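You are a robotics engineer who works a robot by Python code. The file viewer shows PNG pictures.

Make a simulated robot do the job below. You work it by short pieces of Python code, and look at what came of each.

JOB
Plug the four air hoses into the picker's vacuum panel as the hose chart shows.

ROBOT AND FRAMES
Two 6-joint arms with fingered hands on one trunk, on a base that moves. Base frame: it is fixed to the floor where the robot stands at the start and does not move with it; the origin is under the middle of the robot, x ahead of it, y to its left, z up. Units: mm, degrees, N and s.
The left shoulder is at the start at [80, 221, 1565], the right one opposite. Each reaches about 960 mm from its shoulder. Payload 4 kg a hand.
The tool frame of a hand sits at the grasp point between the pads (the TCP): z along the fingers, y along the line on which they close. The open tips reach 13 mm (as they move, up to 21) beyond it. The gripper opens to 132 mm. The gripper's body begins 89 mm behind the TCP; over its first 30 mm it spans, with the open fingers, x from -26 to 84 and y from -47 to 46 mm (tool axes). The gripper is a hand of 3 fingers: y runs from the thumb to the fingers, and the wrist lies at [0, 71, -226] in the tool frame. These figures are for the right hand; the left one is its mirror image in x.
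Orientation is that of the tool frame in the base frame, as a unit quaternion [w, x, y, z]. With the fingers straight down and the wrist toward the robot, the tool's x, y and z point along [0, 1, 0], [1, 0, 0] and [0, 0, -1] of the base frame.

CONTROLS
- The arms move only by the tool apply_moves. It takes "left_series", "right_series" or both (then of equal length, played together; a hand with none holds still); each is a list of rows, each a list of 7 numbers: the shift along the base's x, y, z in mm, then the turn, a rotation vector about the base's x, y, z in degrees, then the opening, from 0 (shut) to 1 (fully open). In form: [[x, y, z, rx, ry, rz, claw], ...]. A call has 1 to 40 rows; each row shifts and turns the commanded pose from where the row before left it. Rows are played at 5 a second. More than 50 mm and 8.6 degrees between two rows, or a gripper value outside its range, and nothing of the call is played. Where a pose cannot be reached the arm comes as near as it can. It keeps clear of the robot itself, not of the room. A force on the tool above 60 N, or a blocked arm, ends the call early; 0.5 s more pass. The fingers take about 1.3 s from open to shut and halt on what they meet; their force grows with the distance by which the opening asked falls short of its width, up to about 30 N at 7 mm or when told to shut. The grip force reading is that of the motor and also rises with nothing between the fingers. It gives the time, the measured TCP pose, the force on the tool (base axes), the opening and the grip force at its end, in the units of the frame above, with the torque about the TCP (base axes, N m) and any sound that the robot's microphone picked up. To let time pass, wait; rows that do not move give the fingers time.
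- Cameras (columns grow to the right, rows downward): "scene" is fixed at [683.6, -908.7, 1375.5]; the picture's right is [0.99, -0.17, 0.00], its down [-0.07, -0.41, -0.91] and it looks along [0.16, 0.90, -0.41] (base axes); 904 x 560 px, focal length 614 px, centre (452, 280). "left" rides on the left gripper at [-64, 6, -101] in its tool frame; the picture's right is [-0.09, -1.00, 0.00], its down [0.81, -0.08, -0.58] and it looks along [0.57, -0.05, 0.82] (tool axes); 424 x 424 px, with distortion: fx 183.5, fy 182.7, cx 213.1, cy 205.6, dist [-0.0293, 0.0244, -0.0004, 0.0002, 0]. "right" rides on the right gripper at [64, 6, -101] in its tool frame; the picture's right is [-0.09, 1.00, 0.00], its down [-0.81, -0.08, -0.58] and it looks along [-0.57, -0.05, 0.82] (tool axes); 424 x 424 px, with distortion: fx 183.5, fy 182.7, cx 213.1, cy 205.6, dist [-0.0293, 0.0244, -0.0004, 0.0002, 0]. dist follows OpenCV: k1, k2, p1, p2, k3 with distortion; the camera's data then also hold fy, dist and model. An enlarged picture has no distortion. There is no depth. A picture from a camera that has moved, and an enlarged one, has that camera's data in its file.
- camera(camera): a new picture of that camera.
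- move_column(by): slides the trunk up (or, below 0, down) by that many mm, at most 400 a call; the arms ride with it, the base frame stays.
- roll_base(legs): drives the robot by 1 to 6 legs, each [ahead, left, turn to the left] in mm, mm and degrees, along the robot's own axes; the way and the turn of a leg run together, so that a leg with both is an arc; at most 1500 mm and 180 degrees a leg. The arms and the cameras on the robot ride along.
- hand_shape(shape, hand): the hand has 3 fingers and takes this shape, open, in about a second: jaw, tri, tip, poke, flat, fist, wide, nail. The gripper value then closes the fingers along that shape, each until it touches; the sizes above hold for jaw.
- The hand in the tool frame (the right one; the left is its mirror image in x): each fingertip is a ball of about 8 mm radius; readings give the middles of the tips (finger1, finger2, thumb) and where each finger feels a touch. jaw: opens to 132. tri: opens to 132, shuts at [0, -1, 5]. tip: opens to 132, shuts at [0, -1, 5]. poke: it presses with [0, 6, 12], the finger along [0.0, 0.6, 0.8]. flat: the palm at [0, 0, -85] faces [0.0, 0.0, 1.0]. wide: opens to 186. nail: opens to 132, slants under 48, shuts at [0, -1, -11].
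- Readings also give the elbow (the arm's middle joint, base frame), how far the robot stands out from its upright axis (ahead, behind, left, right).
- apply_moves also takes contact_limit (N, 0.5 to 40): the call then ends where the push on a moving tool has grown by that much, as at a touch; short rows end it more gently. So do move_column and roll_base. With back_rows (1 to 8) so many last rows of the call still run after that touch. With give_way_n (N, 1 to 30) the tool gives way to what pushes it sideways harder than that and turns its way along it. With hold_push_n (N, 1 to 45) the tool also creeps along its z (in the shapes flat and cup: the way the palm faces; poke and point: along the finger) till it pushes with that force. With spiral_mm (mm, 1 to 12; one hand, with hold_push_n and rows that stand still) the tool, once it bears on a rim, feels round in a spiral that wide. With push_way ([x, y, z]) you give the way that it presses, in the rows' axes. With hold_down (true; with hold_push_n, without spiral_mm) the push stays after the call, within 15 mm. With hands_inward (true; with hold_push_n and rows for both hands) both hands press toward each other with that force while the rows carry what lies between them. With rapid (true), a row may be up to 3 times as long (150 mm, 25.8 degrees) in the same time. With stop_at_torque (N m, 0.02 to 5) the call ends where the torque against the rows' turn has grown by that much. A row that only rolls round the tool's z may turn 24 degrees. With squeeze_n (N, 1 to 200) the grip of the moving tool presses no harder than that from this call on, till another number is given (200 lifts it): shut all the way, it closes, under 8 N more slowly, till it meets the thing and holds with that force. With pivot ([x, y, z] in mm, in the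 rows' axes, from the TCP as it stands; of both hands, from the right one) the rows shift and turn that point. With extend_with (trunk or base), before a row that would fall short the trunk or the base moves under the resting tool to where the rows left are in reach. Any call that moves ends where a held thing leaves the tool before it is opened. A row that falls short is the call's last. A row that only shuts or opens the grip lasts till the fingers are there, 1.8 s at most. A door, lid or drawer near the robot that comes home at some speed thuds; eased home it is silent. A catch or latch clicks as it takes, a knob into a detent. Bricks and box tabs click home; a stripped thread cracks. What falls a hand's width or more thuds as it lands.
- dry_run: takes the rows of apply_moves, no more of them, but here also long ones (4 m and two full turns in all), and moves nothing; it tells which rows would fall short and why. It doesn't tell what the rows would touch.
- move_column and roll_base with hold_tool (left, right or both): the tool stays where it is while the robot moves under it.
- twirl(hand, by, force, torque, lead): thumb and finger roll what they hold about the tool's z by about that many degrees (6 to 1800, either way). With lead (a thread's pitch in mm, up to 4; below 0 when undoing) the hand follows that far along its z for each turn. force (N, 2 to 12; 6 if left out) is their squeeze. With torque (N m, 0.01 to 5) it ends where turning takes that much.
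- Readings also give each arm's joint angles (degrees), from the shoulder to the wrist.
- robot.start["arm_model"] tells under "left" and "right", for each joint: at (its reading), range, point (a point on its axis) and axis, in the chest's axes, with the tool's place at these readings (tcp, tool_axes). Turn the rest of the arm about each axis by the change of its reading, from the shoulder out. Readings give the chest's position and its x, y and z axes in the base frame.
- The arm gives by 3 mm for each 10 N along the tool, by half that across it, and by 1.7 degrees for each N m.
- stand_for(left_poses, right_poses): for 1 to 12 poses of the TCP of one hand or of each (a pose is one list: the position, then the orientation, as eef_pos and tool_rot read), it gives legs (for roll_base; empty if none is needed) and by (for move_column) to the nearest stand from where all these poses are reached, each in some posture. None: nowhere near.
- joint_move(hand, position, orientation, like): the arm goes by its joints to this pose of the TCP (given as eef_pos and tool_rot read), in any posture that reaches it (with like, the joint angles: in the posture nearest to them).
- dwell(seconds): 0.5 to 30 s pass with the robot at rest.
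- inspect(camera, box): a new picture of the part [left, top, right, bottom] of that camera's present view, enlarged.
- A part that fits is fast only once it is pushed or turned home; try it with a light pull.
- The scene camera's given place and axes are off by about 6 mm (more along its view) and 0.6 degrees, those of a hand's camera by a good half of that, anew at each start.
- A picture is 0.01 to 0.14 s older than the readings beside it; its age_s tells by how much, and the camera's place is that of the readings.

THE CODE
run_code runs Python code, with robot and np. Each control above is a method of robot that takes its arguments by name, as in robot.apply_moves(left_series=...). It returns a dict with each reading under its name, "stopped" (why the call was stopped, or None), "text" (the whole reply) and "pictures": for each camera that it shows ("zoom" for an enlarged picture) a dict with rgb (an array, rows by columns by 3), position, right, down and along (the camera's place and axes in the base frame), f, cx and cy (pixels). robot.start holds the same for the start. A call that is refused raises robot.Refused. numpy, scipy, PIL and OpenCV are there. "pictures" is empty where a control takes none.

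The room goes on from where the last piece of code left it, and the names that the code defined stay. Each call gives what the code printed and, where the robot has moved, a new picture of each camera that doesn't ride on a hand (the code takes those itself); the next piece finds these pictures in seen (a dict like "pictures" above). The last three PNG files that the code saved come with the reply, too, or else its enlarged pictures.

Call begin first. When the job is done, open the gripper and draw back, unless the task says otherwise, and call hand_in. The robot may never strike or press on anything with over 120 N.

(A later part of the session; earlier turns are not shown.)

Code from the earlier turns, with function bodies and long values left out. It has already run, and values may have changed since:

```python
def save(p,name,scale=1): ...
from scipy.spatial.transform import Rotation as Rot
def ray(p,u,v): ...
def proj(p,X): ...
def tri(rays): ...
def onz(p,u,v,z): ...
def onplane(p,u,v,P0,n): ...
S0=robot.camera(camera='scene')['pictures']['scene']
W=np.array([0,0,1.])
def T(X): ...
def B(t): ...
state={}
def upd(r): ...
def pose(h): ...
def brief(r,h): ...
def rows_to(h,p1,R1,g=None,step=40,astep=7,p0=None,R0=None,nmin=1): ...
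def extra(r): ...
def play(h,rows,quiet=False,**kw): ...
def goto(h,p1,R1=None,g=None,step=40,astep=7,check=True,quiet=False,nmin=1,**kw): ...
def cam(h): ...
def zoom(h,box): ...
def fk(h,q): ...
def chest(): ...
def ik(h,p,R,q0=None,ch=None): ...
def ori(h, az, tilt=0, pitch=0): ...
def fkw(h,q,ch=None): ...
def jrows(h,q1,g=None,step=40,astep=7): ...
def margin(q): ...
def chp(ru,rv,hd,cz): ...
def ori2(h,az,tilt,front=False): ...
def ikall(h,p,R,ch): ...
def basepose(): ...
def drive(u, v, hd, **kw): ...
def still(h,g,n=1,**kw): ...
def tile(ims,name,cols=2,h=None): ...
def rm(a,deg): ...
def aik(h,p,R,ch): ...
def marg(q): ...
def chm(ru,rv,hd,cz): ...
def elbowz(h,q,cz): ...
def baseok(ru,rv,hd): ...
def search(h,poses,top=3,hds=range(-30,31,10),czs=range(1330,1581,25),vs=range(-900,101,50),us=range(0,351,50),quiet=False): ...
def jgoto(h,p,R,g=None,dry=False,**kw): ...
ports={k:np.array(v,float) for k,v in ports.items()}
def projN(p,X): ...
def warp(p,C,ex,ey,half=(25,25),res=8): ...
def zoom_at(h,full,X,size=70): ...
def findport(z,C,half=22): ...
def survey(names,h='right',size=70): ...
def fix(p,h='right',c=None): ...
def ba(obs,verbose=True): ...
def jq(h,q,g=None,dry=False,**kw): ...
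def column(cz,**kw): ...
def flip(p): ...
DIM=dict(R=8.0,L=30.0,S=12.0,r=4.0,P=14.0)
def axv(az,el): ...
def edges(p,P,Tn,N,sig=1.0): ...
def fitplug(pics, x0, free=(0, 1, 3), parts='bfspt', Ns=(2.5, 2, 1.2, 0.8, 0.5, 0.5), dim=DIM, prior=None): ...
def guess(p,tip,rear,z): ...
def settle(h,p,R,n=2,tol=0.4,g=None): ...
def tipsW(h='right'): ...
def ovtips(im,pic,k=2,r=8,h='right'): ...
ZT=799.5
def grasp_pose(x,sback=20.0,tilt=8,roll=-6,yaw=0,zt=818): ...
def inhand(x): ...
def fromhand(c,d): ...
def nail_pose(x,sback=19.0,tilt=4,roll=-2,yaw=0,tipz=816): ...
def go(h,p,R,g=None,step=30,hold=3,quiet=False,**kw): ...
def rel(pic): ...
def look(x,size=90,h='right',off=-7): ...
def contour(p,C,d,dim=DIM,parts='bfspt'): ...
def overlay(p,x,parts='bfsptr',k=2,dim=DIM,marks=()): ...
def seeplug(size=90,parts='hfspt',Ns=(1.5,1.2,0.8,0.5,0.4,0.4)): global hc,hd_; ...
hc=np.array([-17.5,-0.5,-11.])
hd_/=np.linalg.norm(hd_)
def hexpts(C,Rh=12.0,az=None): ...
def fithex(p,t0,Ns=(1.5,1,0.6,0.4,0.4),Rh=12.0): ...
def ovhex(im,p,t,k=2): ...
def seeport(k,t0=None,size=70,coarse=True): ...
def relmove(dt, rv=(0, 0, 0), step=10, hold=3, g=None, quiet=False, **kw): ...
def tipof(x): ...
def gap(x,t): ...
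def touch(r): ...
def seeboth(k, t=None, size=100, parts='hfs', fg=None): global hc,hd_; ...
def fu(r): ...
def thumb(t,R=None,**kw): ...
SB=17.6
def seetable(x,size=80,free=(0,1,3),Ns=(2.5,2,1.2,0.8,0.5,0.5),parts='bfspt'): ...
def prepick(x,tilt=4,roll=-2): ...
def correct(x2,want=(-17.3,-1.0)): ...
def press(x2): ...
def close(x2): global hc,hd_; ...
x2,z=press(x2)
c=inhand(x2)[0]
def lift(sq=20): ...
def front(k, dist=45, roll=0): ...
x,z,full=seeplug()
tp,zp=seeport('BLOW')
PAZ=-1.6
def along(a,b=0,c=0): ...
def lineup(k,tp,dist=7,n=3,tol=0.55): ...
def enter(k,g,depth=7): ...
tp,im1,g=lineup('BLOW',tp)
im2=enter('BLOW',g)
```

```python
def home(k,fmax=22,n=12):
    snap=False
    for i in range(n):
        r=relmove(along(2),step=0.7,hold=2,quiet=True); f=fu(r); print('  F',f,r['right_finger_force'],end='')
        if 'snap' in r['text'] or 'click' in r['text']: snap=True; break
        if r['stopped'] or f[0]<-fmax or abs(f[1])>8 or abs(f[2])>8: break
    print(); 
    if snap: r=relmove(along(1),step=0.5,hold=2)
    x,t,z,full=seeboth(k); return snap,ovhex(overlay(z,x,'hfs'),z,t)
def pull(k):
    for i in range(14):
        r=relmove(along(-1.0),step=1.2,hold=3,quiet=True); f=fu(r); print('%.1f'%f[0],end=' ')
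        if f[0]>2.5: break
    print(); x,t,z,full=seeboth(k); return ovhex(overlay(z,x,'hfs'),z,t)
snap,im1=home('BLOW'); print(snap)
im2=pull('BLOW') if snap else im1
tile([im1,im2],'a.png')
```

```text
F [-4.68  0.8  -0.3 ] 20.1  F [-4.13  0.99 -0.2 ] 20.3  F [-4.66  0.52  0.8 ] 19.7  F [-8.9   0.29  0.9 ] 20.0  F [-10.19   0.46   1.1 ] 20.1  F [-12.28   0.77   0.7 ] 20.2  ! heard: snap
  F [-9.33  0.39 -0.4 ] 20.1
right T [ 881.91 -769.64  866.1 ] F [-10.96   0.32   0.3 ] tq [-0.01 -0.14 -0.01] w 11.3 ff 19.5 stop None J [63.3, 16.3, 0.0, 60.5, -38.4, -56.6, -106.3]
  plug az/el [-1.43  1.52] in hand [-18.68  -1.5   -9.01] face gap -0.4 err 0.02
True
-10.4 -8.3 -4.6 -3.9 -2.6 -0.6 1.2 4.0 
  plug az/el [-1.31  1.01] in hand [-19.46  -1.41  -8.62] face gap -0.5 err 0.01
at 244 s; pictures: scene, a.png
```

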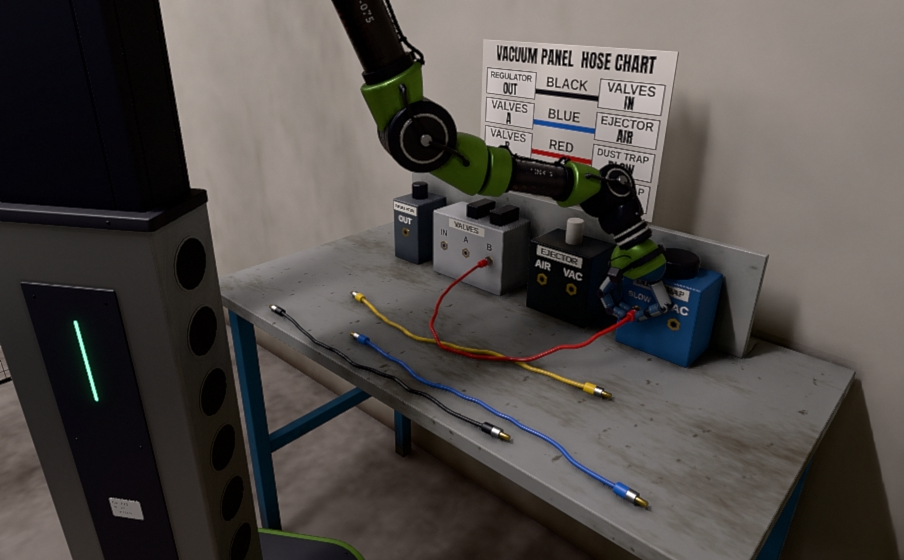

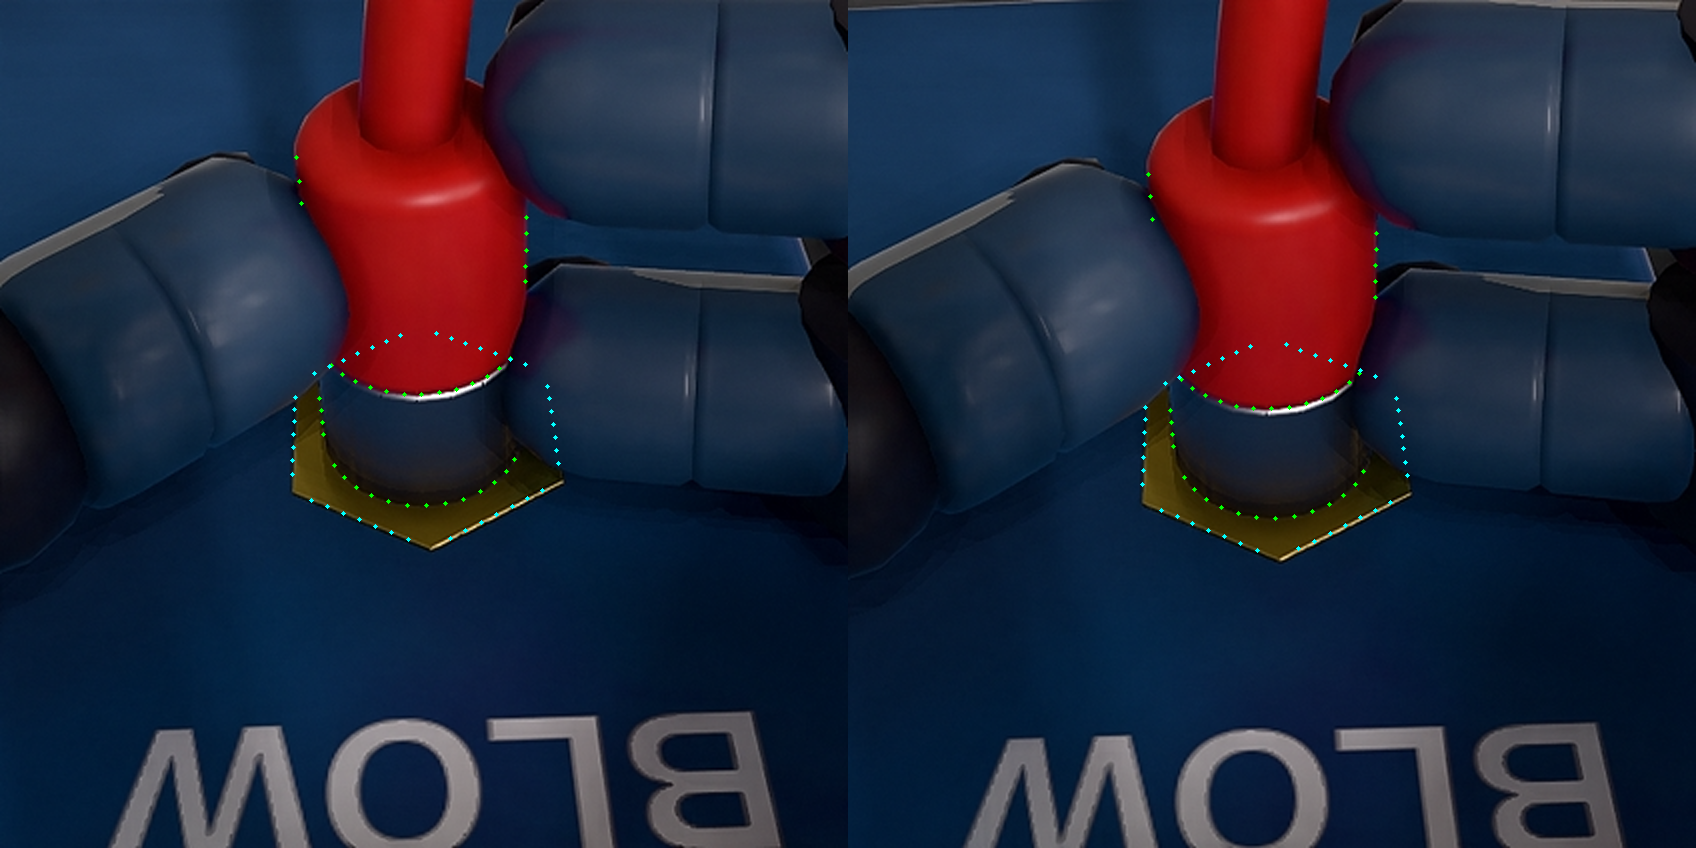

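```python
def release(op=0.2,up=(-15,0,45)):
    relmove(along(1.0),hold=2,quiet=True)
    still('right',op,1,quiet=True); r=still('right',op,2); touch(r)
    relmove(along(-5),hold=0,quiet=True)
    return relmove(up,hold=2,step=10,contact_limit=6)
release()
relmove([-70,0,20],step=25,hold=2,quiet=True)
jgoto('right',B([720,-780,900]),ori('right',-55,8))
F=rel(cam('right')); tile([overlay(F,None)],'a.png',cols=1)
```

```text
right T [ 880.56 -771.25  865.3 ] F [ 0.01 -0.14  0.9 ] tq [-0.01 -0.02  0.01] w 26.1 ff 0.1 stop None J [63.6, 15.8, 0.0, 61.5, -38.1, -56.6, -107.0]
  tips [[12.0, 21.0, -11.4], [-11.8, 21.3, -10.8], [-0.1, -22.6, -12.0]] touch None
right T [ 860.42 -771.45  910.9 ] F [ 0.62  0.27 -0.9 ] tq [ 0.02 -0.01  0.02] w 26.1 ff 0.0 stop None J [64.9, 10.8, 0.0, 76.0, -34.5, -63.4, -114.7]
q [ 73.   2.   0.  85. -41. -89. -73.] path [[791, -769, 931], [784, -767, 926], [778, -766, 922], [771, -766, 917], [763, -767, 913], [756, -768, 910], [748, -770, 906], [739, -772, 903], [730, -775, 901], [720, -778, 899]]
right T [ 718.44 -779.33  897.8 ] F [-0.43  0.1  -0.9 ] tq [-0.04  0.    0.  ] w 26.1 ff 0.0 stop None J [74.2, 1.2, 0.0, 85.4, -40.5, -88.3, -74.0]
at 253 s; pictures: scene, a.png
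```

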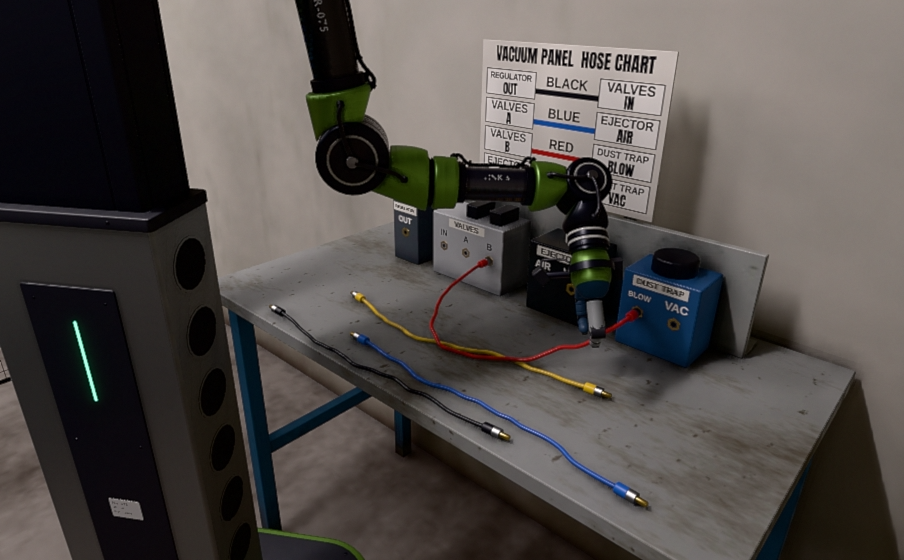

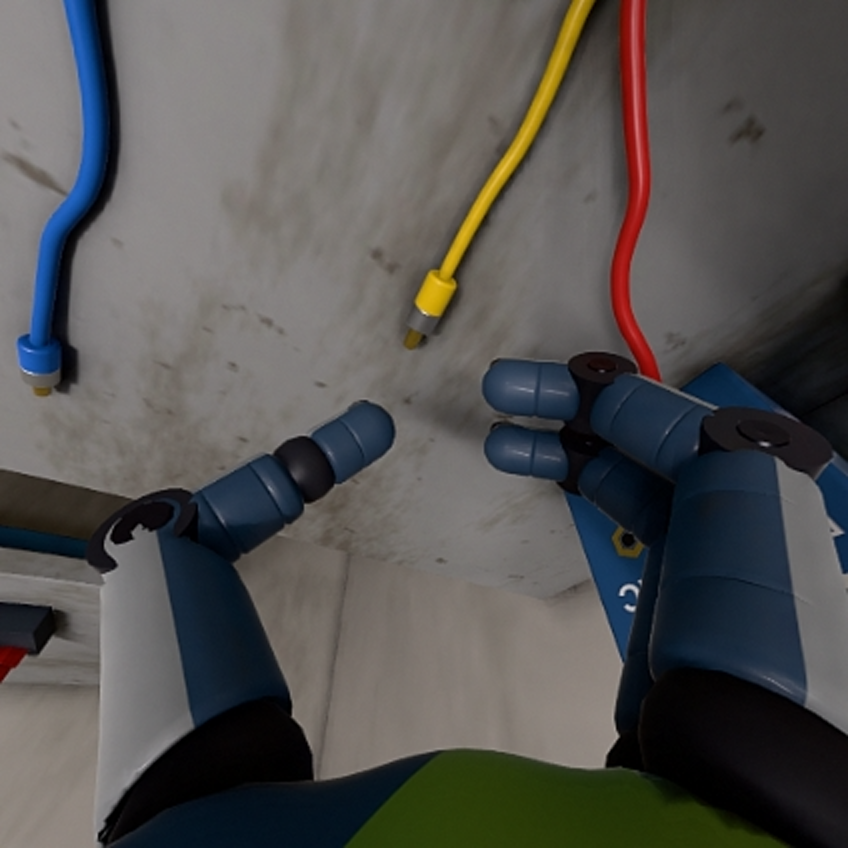

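```python
ports['BLOW']=np.array([900,-771,876.]);ports['DVAC']=np.array([898,-838,876.]);ports['EVAC']=np.array([905,-632,876.]);ports['AIR']=np.array([907,-565,876.])
x=guess(F,(409/2,347/2),(443/2,276/2),ZT+8); x,z=seetable(x,60)
def reach(p,R): 
    s=aik('right',p,R,chest()); print('  ',T(p).round(),s[0].round() if s else None, round(marg(s[0])) if s else '')
for tz in (810,840,880): reach(*nail_pose(x,SB,4,-2,0,tz))
reach(*front('DVAC',35,-15)); reach(*front('DVAC',-15,-15))
S1=robot.camera(camera='scene')['pictures']['scene']
# red leg: intersect hand-camera rays with the scene curve
sc=[(600,338),(585,345),(570,349),(555,352),(540,358),(612,330),(622,322)]
for px in ((640,360),(622,300),(626,250),(638,190),(634,100)):
    best=min((tri([ray(F,px[0]/2,px[1]/2),ray(S1,*s_)]) for s_ in sc),key=lambda t:t[1][0]); print(T(best[0]),best[1])
```

```text
table plug [ 724.81 -802.43  807.5   -84.39    0.  ] err 0.05
   [ 724. -786.  799.] [ 76.  18.   0.  46. -31. -88. -42.] 20
   [ 724. -786.  829.] [ 76.  14.   0.  57. -31. -94. -45.] 21
   [ 724. -786.  869.] [  76.   11.    0.   68.  -32. -101.  -50.] 14
   [ 829. -833.  867.] [  78.   23.    0.   52.  -18.  -55. -129.] 22
   [ 879. -834.  867.] [  74.   33.    0.   36.  -21.  -50. -122.] 11
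[ 797.78 -742.22  857.5 ] [3.1, 3.1]
[ 775.19 -727.99  848.12] [3.5, 3.5]
[ 773.36 -720.14  841.24] [5.9, 5.9]
[ 761.13 -701.79  833.71] [3.0, 3.0]
[ 737.86 -686.35  833.28] [2.9, 2.9]
at 253 s; pictures: 451_zoom.png
```

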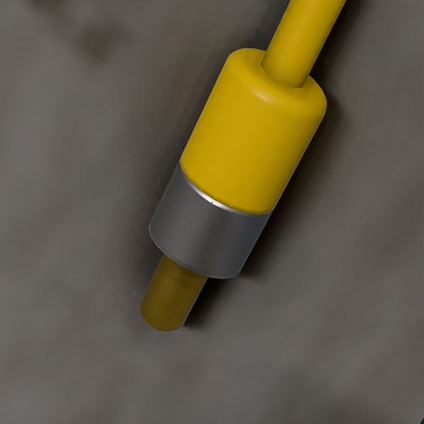

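```python
column(1525,hold_tool='right'); brief(state,'right')
go('right',B([724,-786,880]),ori('right',x[3],4),quiet=True)
def pick(x,tilt=4,roll=-2):
    x,x2,z=prepick(x,tilt,roll)
    for i in range(3):
        correct(x2); x2,z=press(x2); im1=ovtips(overlay(z,x2),z); c=inhand(x2)[0]
        if -18.0<c[0]<-16.2 and abs(c[1]+1)<3: break
        relmove([0,0,3.5],hold=2,g=0.21,quiet=True); x2,z=seetable(x2,100,free=(0,1,2,3),Ns=(2.5,2,1,.6,.4,.4))
    else: tile([im1],'a.png',cols=1); raise RuntimeError('not placed')
    x,z=close(x2); tile([im1,overlay(z,x,'hfsptr')],'a.png'); return x
x=pick(x)
```

```text
chest [419.9, -35.7, 1526.8] None []
right T [ 718.48 -778.97  898.1 ] F [-0.73 -0.56  0.4 ] tq [ 0.02 -0.01 -0.04] w 26.1 ff 0.0 stop None J [74.2, 0.6, 0.0, 91.0, -40.6, -92.1, -77.2]
  table plug [ 725.07 -802.93  807.5   -84.44    0.  ] err 0.08
right T [ 723.83 -785.82  804.9 ] F [0.84 1.   0.3 ] tq [-0.03  0.01  0.02] w 27.3 ff 0.1 stop None J [76.6, 13.3, 0.0, 59.6, -31.2, -95.1, -46.7]
  table plug [ 725.05 -803.45  807.5   -84.51    0.  ] err 0.12
  table plug [ 724.85 -801.89  809.03  -84.46    0.  ] err 0.03
  in hand (array([-17.81,  -0.45,  -1.28]), array([-1.  , -0.  ,  0.08])) (array([-16.36,  -0.44,  -2.92]), array([-1.  , -0.  ,  0.08]))
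  correct [0.47 0.99 0.  ]
right T [ 725.17 -784.85  799.7 ] F [ 0.09 -0.21  2.9 ] tq [0.03 0.11 0.04] w 27.5 ff 0.0 stop None J [76.3, 13.8, 0.0, 58.0, -31.2, -94.3, -46.0]
  tips [[11.4, 22.6, -11.1], [-11.8, 21.3, -10.8], [0.1, -22.8, -11.9]] touch [None, None, [5.6, -22.4, -2.1]]
  table plug [ 725.07 -801.3   808.91  -84.54    0.  ] err 0.04
  in hand (array([-16.99,  -1.39,  -8.06]), array([-1.  , -0.  ,  0.07]))
right T [ 724.61 -785.82  798.  ] F [-0.05 -0.22  2.7 ] tq [ 0.   -0.01  0.02] w 12.7 ff 12.1 stop None J [76.4, 13.9, 0.0, 57.6, -31.1, -93.9, -45.8]
  tips [[12.0, 12.7, -10.8], [-11.7, 12.4, -11.3], [-0.5, -13.9, -12.8]] touch [[10.9, 7.9, -9.3], [-11.1, 6.7, -10.2], [-0.1, -8.0, -10.9]]
plug [ 724.55 -802.61  808.85  -84.78    0.06] err 0.04 in hand [-17.47  -1.32  -9.64] [-0.997, -0.009, 0.073]
at 266 s; pictures: scene, a.png
```

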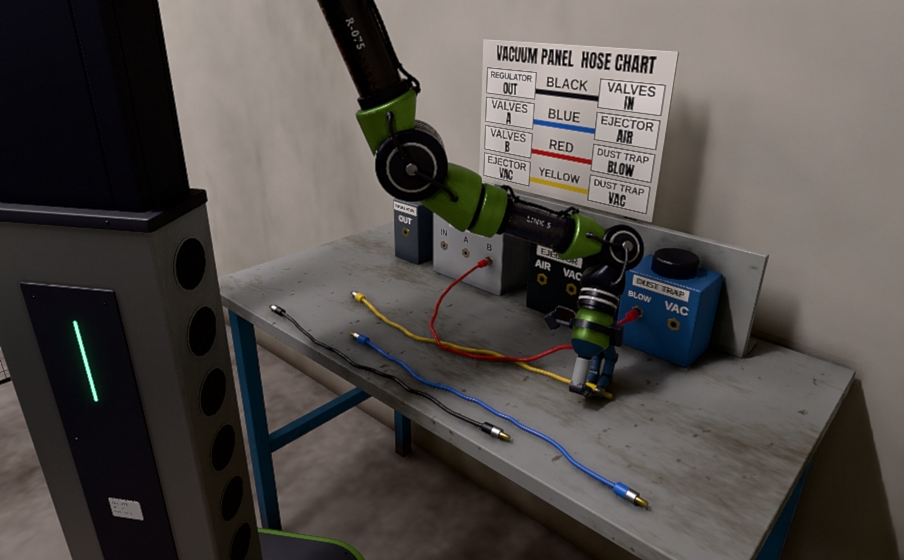

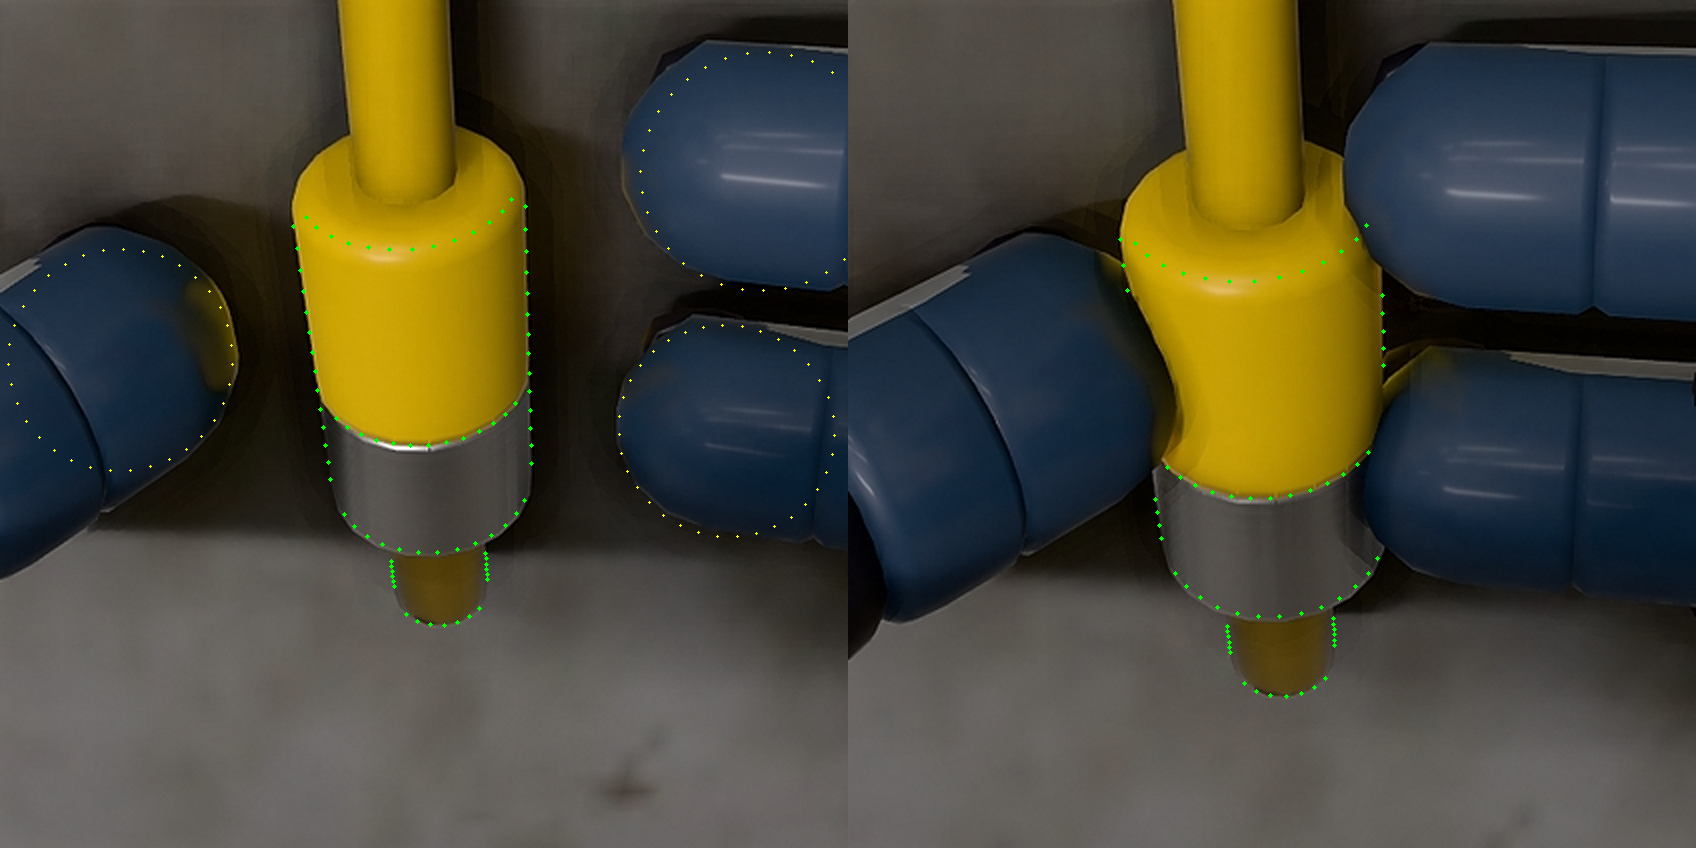

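```python
x,z,full=lift()
go('right',B([735,-835,860]),ori('right',-55,3),step=15,hold=2,quiet=True)
go('right',B([780,-845,870]),ori('right',-20,3)*Rot.from_euler('x',-10,degrees=True),step=15,hold=2,quiet=True)
go('right',*front('DVAC',35,-15),step=12)
x,z,full=seeplug(); tp,zp=seeport('DVAC'); print(gap(x,tp))
tile([overlay(full,None),ovhex(overlay(zp,x,'fspt'),zp,tp)],'a.png')
```

```text
right T [ 723.17 -783.96  826.2 ] F [-0.56  0.73 -0.3 ] tq [ 0.    0.   -0.02] w 12.0 ff 20.0 stop None J [76.4, 11.7, 0.0, 65.7, -31.5, -99.0, -49.0]
  tips [[12.0, 12.7, -10.8], [-12.2, 11.9, -10.6], [-0.5, -13.9, -12.8]] touch [[11.5, 7.6, -10.4], [-10.7, 7.2, -11.5], [0.0, -7.8, -11.3]]
plug [ 723.09 -801.13  836.59  -84.86    0.31] err 0.05 in hand [-17.8   -1.46  -9.16] [-0.998, -0.013, 0.068]
right T [ 831.52 -832.19  865.7 ] F [ 0.87  0.57 -0.3 ] tq [-0.02  0.01  0.  ] w 11.9 ff 20.1 stop None J [78.4, 21.7, 0.0, 59.8, -16.9, -62.0, -130.1]
plug [ 849.43 -836.64  874.47   -2.27   -0.61] err 0.07 in hand [-18.47  -1.76  -8.55] [-0.998, -0.026, 0.059]
port DVAC [ 896.98 -838.99  876.42] err 0.01
[32.6  -0.84  2.11]
at 273 s; pictures: scene, a.png
```

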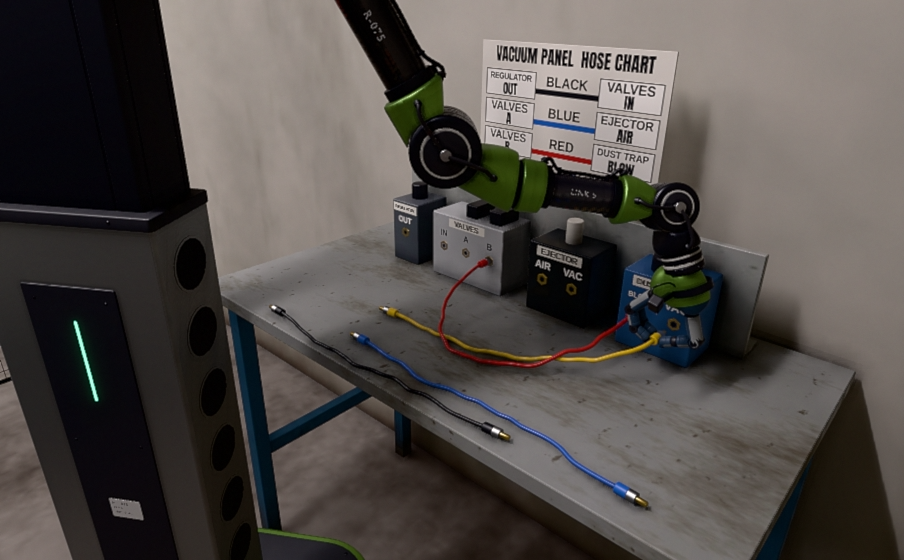

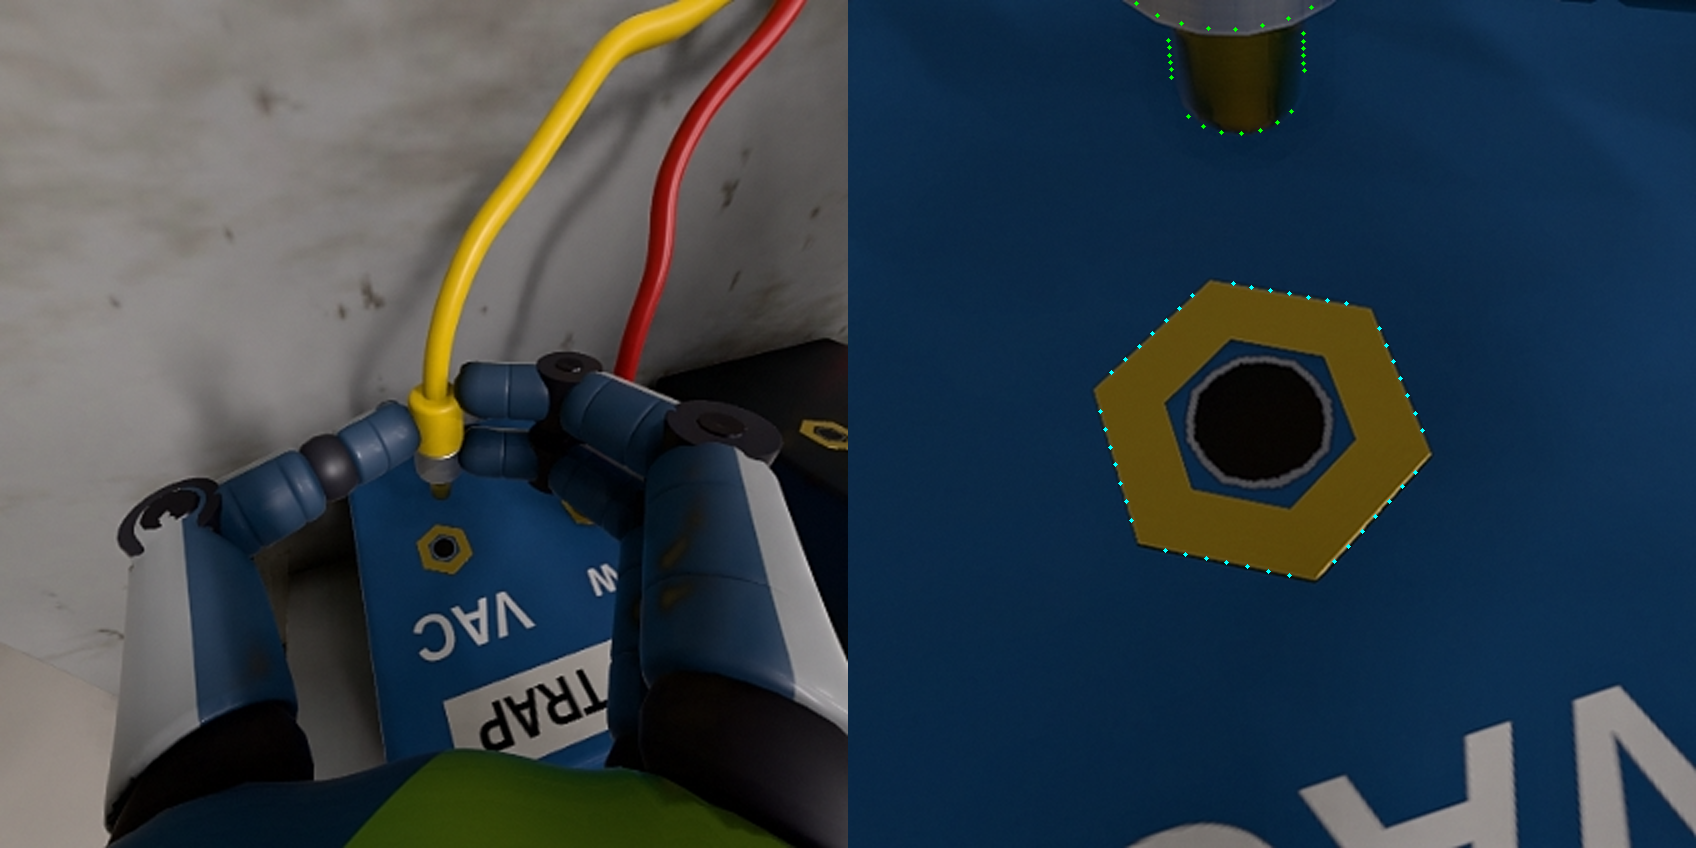

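```python
tp,im1,g=lineup('DVAC',tp)
im2=enter('DVAC',g)
tile([im1,im2],'a.png')
```

```text
port DVAC [ 896.67 -839.08  876.55] err 0.02
  gap [ 7.37 -1.47 -0.66]
port DVAC [ 896.81 -839.    876.34] err 0.02
  gap [ 6.29 -0.04 -0.38]
right T [ 869.13 -833.72  865.6 ] F [-3.69 -0.04  0.4 ] tq [ 0.03 -0.05 -0.03] w 11.9 ff 19.9 stop None J [75.5, 27.6, 0.0, 50.5, -18.5, -59.7, -125.7]
right T [ 869.41 -833.7   865.6 ] F [-3.2   0.86  1.2 ] tq [-0.01 -0.02 -0.05] w 11.8 ff 19.9 stop None J [75.5, 27.6, 0.0, 50.5, -18.4, -59.7, -125.7]
  tips [[11.9, 12.7, -11.1], [-12.2, 11.9, -10.6], [-0.5, -13.9, -12.8]] touch [[10.5, 6.6, -11.8], [-11.1, 6.9, -11.3], [0.3, -7.6, -12.3]]
  plug az/el [-2.51  2.06] in hand [-17.89  -1.77  -9.88] face gap 9.9 err 0.03
at 280 s; pictures: scene, a.png
```

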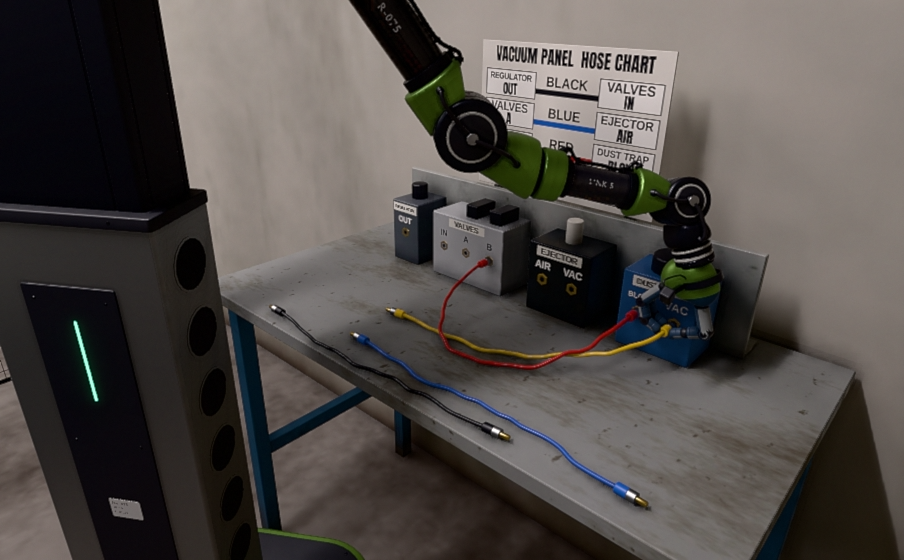

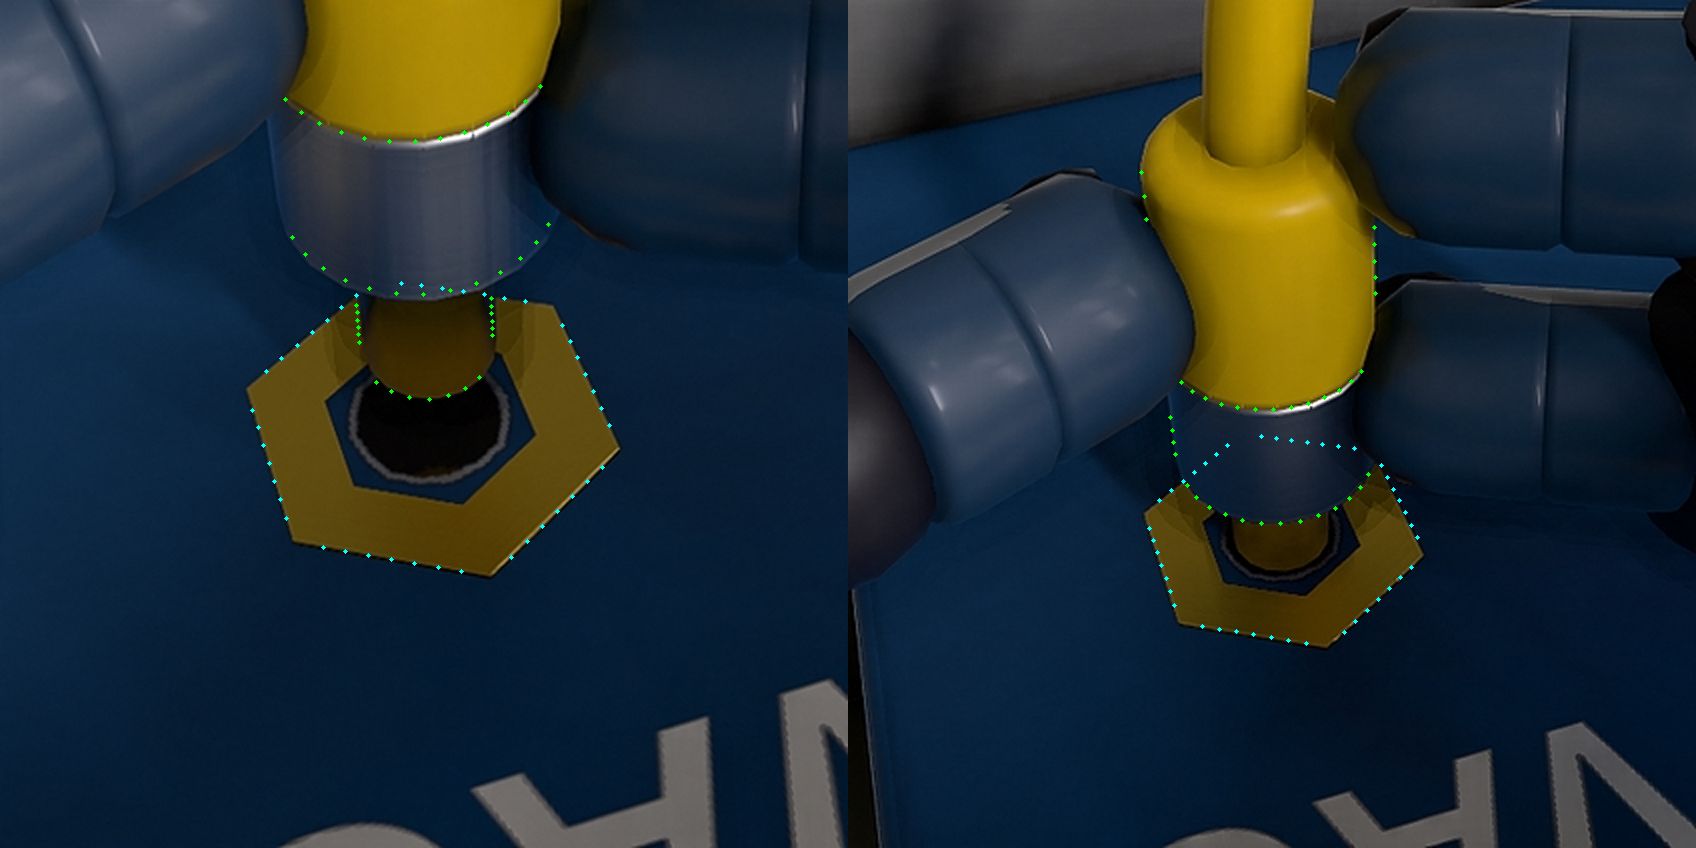

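```python
snap,im1=home('DVAC'); print(snap)
im2=pull('DVAC') if snap else im1
tile([im1,im2],'a.png')
if snap:
    release(0.19,up=(-15,-12,45)); relmove([-70,0,40],step=25,hold=2)
```

```text
F [-4.43  0.32  0.9 ] 19.9  F [-2.97 -0.12  1.5 ] 20.1  F [-5.07 -0.44 -0.8 ] 19.7  F [-7.73 -0.04  0.2 ] 19.9  F [-10.47   0.43  -0.1 ] 20.0  F [-11.09   0.17   1.  ] 19.5  ! heard: snap
  F [-9.64 -0.13  0.8 ] 19.8
right T [ 879.27 -835.96  866.6 ] F [-9.06  0.56  0.3 ] tq [ 0.01 -0.1  -0.05] w 11.4 ff 19.9 stop None J [74.7, 29.7, 0.0, 47.0, -19.0, -58.7, -124.4]
  plug az/el [-1.96  0.41] in hand [-17.58  -1.81  -9.23] face gap 0.5 err 0.04
True
-10.2 -6.1 -5.4 -6.2 -4.1 -0.7 2.3 4.9 
  plug az/el [-2.32 -0.79] in hand [-18.5   -2.01  -8.59] face gap 0.3 err 0.03
right T [ 878.46 -835.67  867.3 ] F [-0.13 -0.15  0.  ] tq [-0.01  0.02  0.02] w 24.3 ff 0.1 stop None J [74.8, 29.1, 0.0, 48.2, -18.8, -59.1, -124.8]
  tips [[12.6, 20.3, -11.3], [-12.8, 20.2, -11.0], [-0.4, -21.4, -12.6]] touch None
right T [ 857.08 -846.06  911.2 ] F [-1.02  0.34  0.5 ] tq [-0.02  0.01  0.01] w 24.3 ff 0.1 stop None J [77.3, 25.1, 0.0, 62.2, -16.5, -67.9, -130.8]
right T [ 788.38 -845.33  952.1 ] F [0.   0.78 0.5 ] tq [-0.01 -0.02  0.  ] w 24.3 ff 0.1 stop None J [83.2, 16.9, 0.0, 81.2, -13.5, -76.8, -139.7]
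at 304 s; pictures: scene, a.png
```

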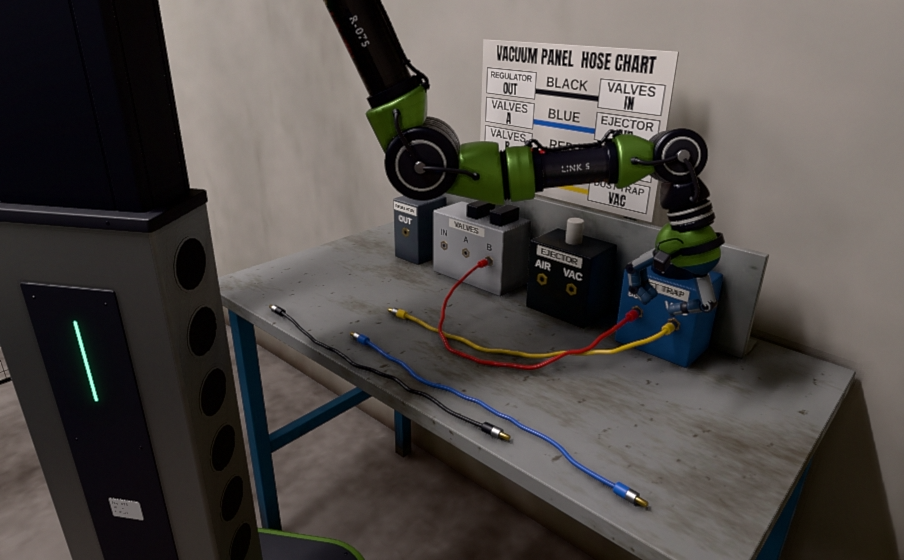

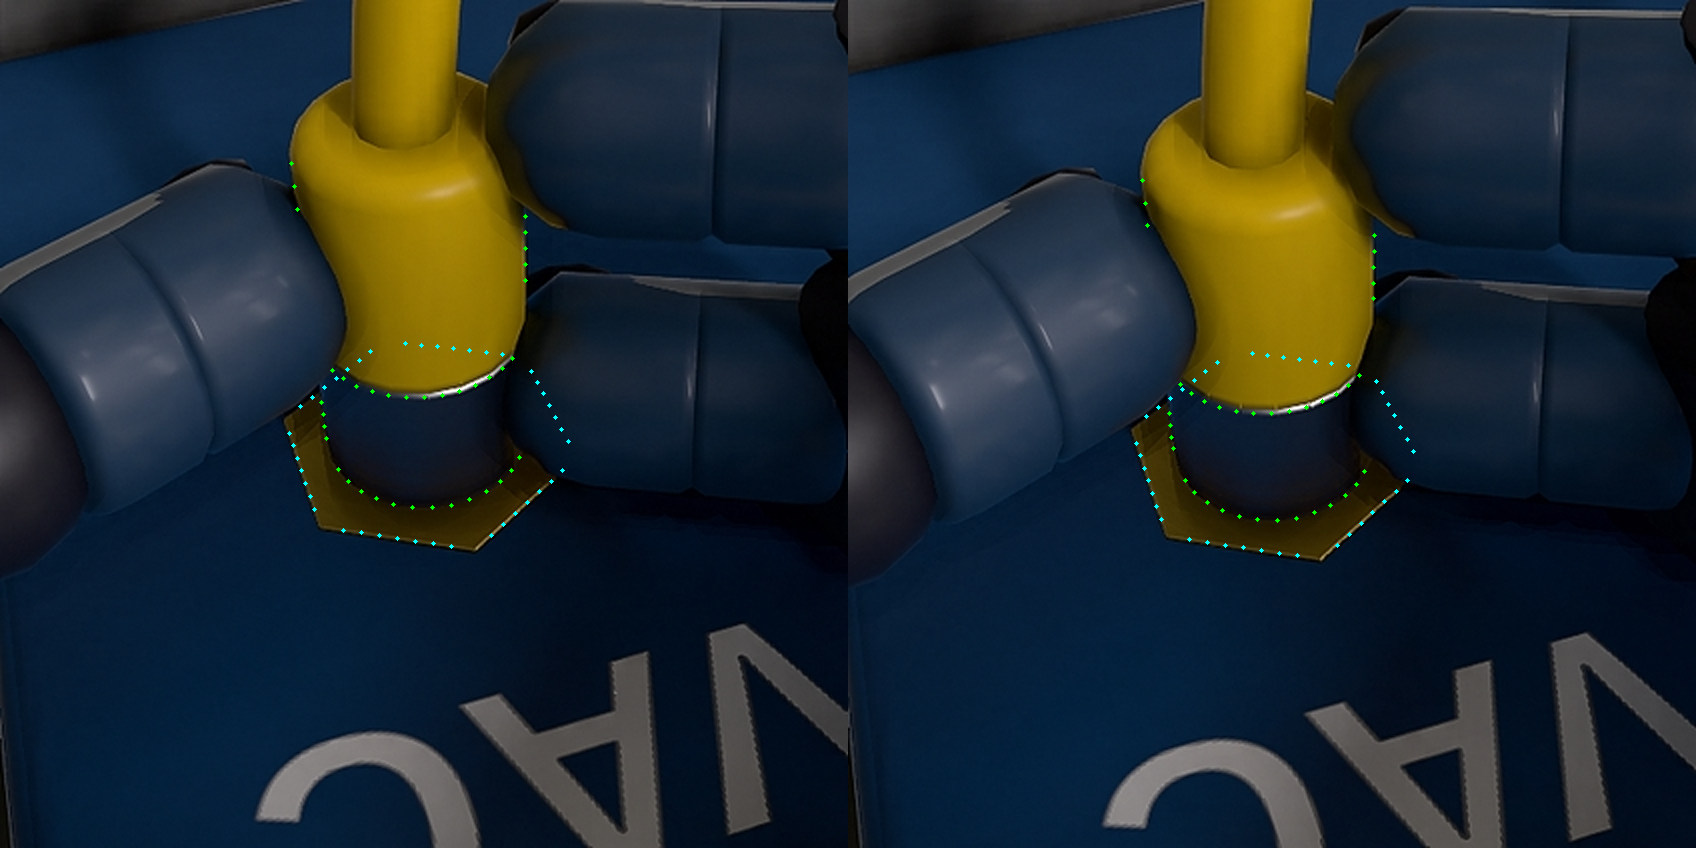

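```python
S1=robot.camera(camera='scene')['pictures']['scene']
print(T(onz(S1,388,310,816)),T(onz(S1,405,317,816)), 'ref yelL before',T(onz(S0,351,294,816)))
res=search('right',[((705,-370,798),98,4),((705,-370,880),98,4),((610,-480,920),60,4),((640,-620,930),10,3),((888,-632,866),0,3)],top=8,us=range(100,351,25),vs=range(-700,-100,25),hds=range(-30,31,10),czs=range(1330,1581,25))
```

```text
[ 689.32 -335.34  816.  ] [ 689.75 -382.02  816.  ] ref yelL before [ 690.79 -223.24  816.  ]
  right 17 (250, -375, 0, 1505) [[-33, 0, 78, -20, -41, -143], [-33, -2, 95, -16, -55, -149], [-33, -20, 117, -34, -76, -113], [-9, -14, 114, -40, -95, -96], [-4, 30, 48, -41, -81, -77]]
  right 17 (150, -450, 30, 1505) [[-4, 1, 77, -20, -42, -142], [-4, -2, 94, -16, -55, -148], [-4, -20, 117, -35, -77, -113], [20, -14, 114, -40, -95, -95], [26, 30, 48, -41, -81, -77]]
  right 16 (275, -400, 0, 1530) [[-39, 1, 73, -26, -39, -133], [-39, -3, 91, -21, -53, -141], [-41, -21, 113, -37, -77, -104], [-15, -17, 113, -40, -95, -88], [-7, 26, 49, -41, -81, -74]]
  right 16 (300, -425, 0, 1555) [[-44, 2, 66, -33, -38, -121], [-44, -3, 86, -26, -51, -132], [-49, -20, 109, -39, -79, -95], [-22, -20, 110, -40, -96, -80], [-10, 24, 49, -40, -81, -70]]
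  right 16 (175, -425, 20, 1505) [[-14, 1, 76, -20, -42, -142], [-14, -1, 93, -16, -55, -148], [-14, -19, 116, -35, -77, -113], [10, -13, 113, -40, -96, -95], [15, 31, 46, -41, -81, -76]]
  right 16 (175, -475, 30, 1530) [[-9, 1, 72, -27, -40, -132], [-9, -2, 90, -21, -53, -140], [-12, -20, 113, -37, -78, -103], [14, -17, 112, -40, -96, -87], [23, 27, 49, -41, -81, -73]]
  right 16 (225, -400, 10, 1505) [[-25, -1, 79, -21, -42, -140], [-25, -3, 95, -17, -56, -146], [-26, -21, 118, -35, -78, -111], [-1, -16, 116, -40, -96, -94], [5, 27, 52, -40, -83, -78]]
  right 16 (200, -450, 20, 1530) [[-19, 2, 71, -27, -39, -131], [-19, -1, 89, -21, -53, -140], [-22, -19, 112, -37, -78, -104], [4, -16, 112, -40, -96, -87], [13, 28, 47, -41, -81, -73]]
at 304 s; pictures: none, as the robot has not moved
```

```python
relmove([-20,0,40],step=25,hold=2,quiet=True)
drive(175,-425,20); column(1505)
jgoto('right',B([680,-390,960]),ori('right',85,6))
F=rel(cam('right')); tile([overlay(F,None)],'a.png',cols=1)
```

```text
base [ 168.  -429.4   20. ] None []
chest [404.3, -218.9, 1505.1] None []
q [ -15.   -3.    0.  109.  -22.  -71. -138.] path [[526, -1054, 972], [620, -984, 967], [693, -896, 963], [741, -795, 960], [763, -688, 959], [760, -580, 958], [731, -479, 958], [680, -390, 960]]
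right T [ 675.29 -390.02  959.2 ] F [-0.36  0.04 -0.3 ] tq [0.03 0.   0.01] w 24.3 ff 0.1 stop None J [-15.3, -4.6, 0.0, 110.1, -21.6, -71.0, -137.3]
at 314 s; pictures: scene, a.png
```

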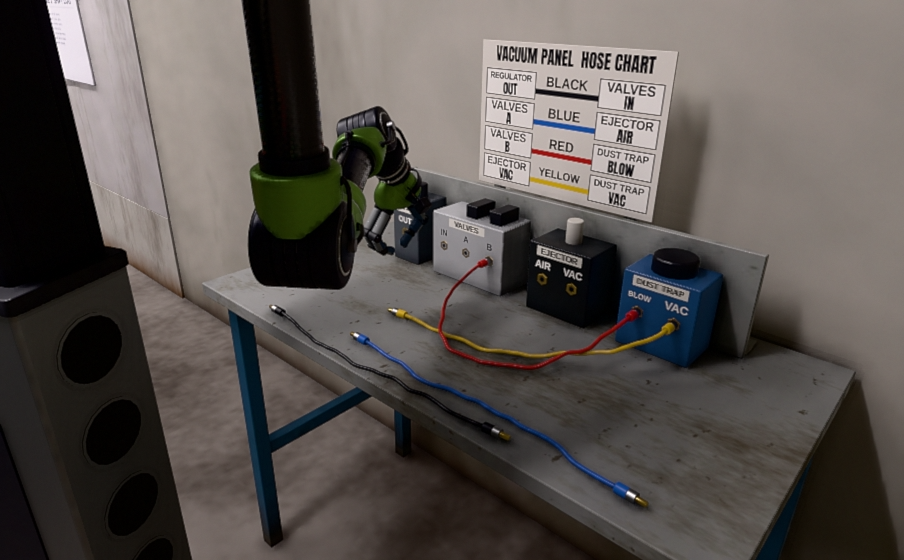

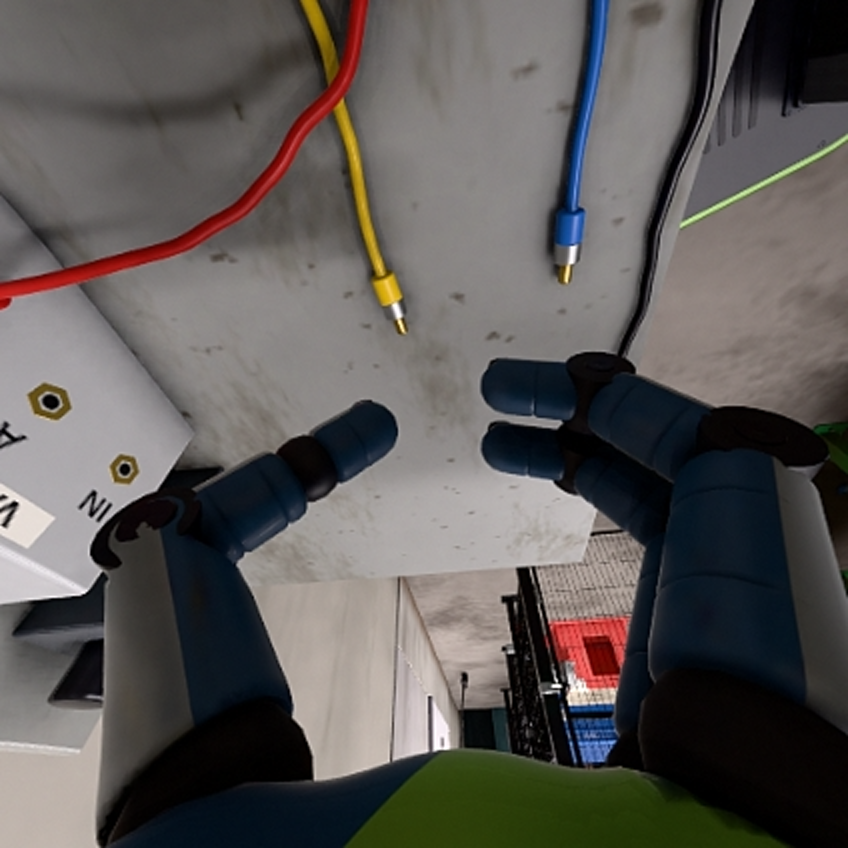

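```python
x=guess(F,(404/2,333/2),(383/2,274/2),ZT+8); x,z=seetable(x,60)
for tz in (810,880): reach(*nail_pose(x,SB,4,-2,0,tz))
go('right',*nail_pose(x,SB,4,-2,0,880),quiet=True)
x=pick(x)
```

```text
table plug [ 705.19 -351.44  807.5    96.51    0.  ] err 0.06
   [ 707. -368.  799.] [ -14.    5.    0.   73.  -19.  -43. -142.] 28
   [ 707. -368.  869.] [ -14.    3.    0.   88.  -16.  -55. -147.] 23
  table plug [ 706.05 -351.65  807.5    96.48    0.  ] err 0.08
right T [ 706.85 -367.81  802.9 ] F [-0.05  0.56  0.4 ] tq [ 0.02 -0.01  0.01] w 27.3 ff 0.1 stop None J [-13.5, 4.0, 0.0, 74.9, -19.0, -43.9, -142.0]
  table plug [ 705.76 -351.94  807.5    96.57    0.  ] err 0.07
  table plug [ 705.85 -352.67  808.16   96.58    0.  ] err 0.03
  in hand (array([-16.2 ,  -0.57,  -3.37]), array([-1.  ,  0.  ,  0.08])) (array([-15.51,  -0.56,  -4.08]), array([-1.  ,  0.  ,  0.08]))
  correct [-0.24 -1.82  0.  ]
right T [ 708.37 -369.73  800.6 ] F [ 0.36 -0.04  2.9 ] tq [-0.01 -0.04  0.01] w 27.5 ff 0.0 stop None J [-13.4, 4.0, 0.0, 74.1, -19.3, -43.1, -141.8]
  tips [[12.2, 21.2, -10.7], [-12.0, 21.8, -9.9], [-0.1, -22.6, -11.8]] touch [None, None, [5.2, -21.4, -0.8]]
  table plug [ 707.   -353.06  809.59   96.67    0.  ] err 0.03
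  in hand (array([-17.36,  -0.3 ,  -7.69]), array([-1.  ,  0.  ,  0.08]))
right T [ 707.64 -369.51  797.4 ] F [ 0.32 -0.4   4.2 ] tq [ 0.01 -0.03  0.01] w 13.4 ff 12.0 stop None J [-13.4, 4.1, 0.0, 73.7, -19.3, -42.8, -141.6]
  tips [[11.7, 14.9, -12.1], [-11.7, 14.2, -11.2], [0.1, -13.7, -13.5]] touch [[11.1, 7.8, -11.2], [-10.5, 8.2, -11.0], [0.0, -7.6, -12.0]]
plug [ 706.62 -353.19  808.26   96.18   -0.32] err 0.04 in hand [-17.11  -0.55  -9.6 ] [-0.997, -0.007, 0.082]
at 325 s; pictures: scene, a.png
```

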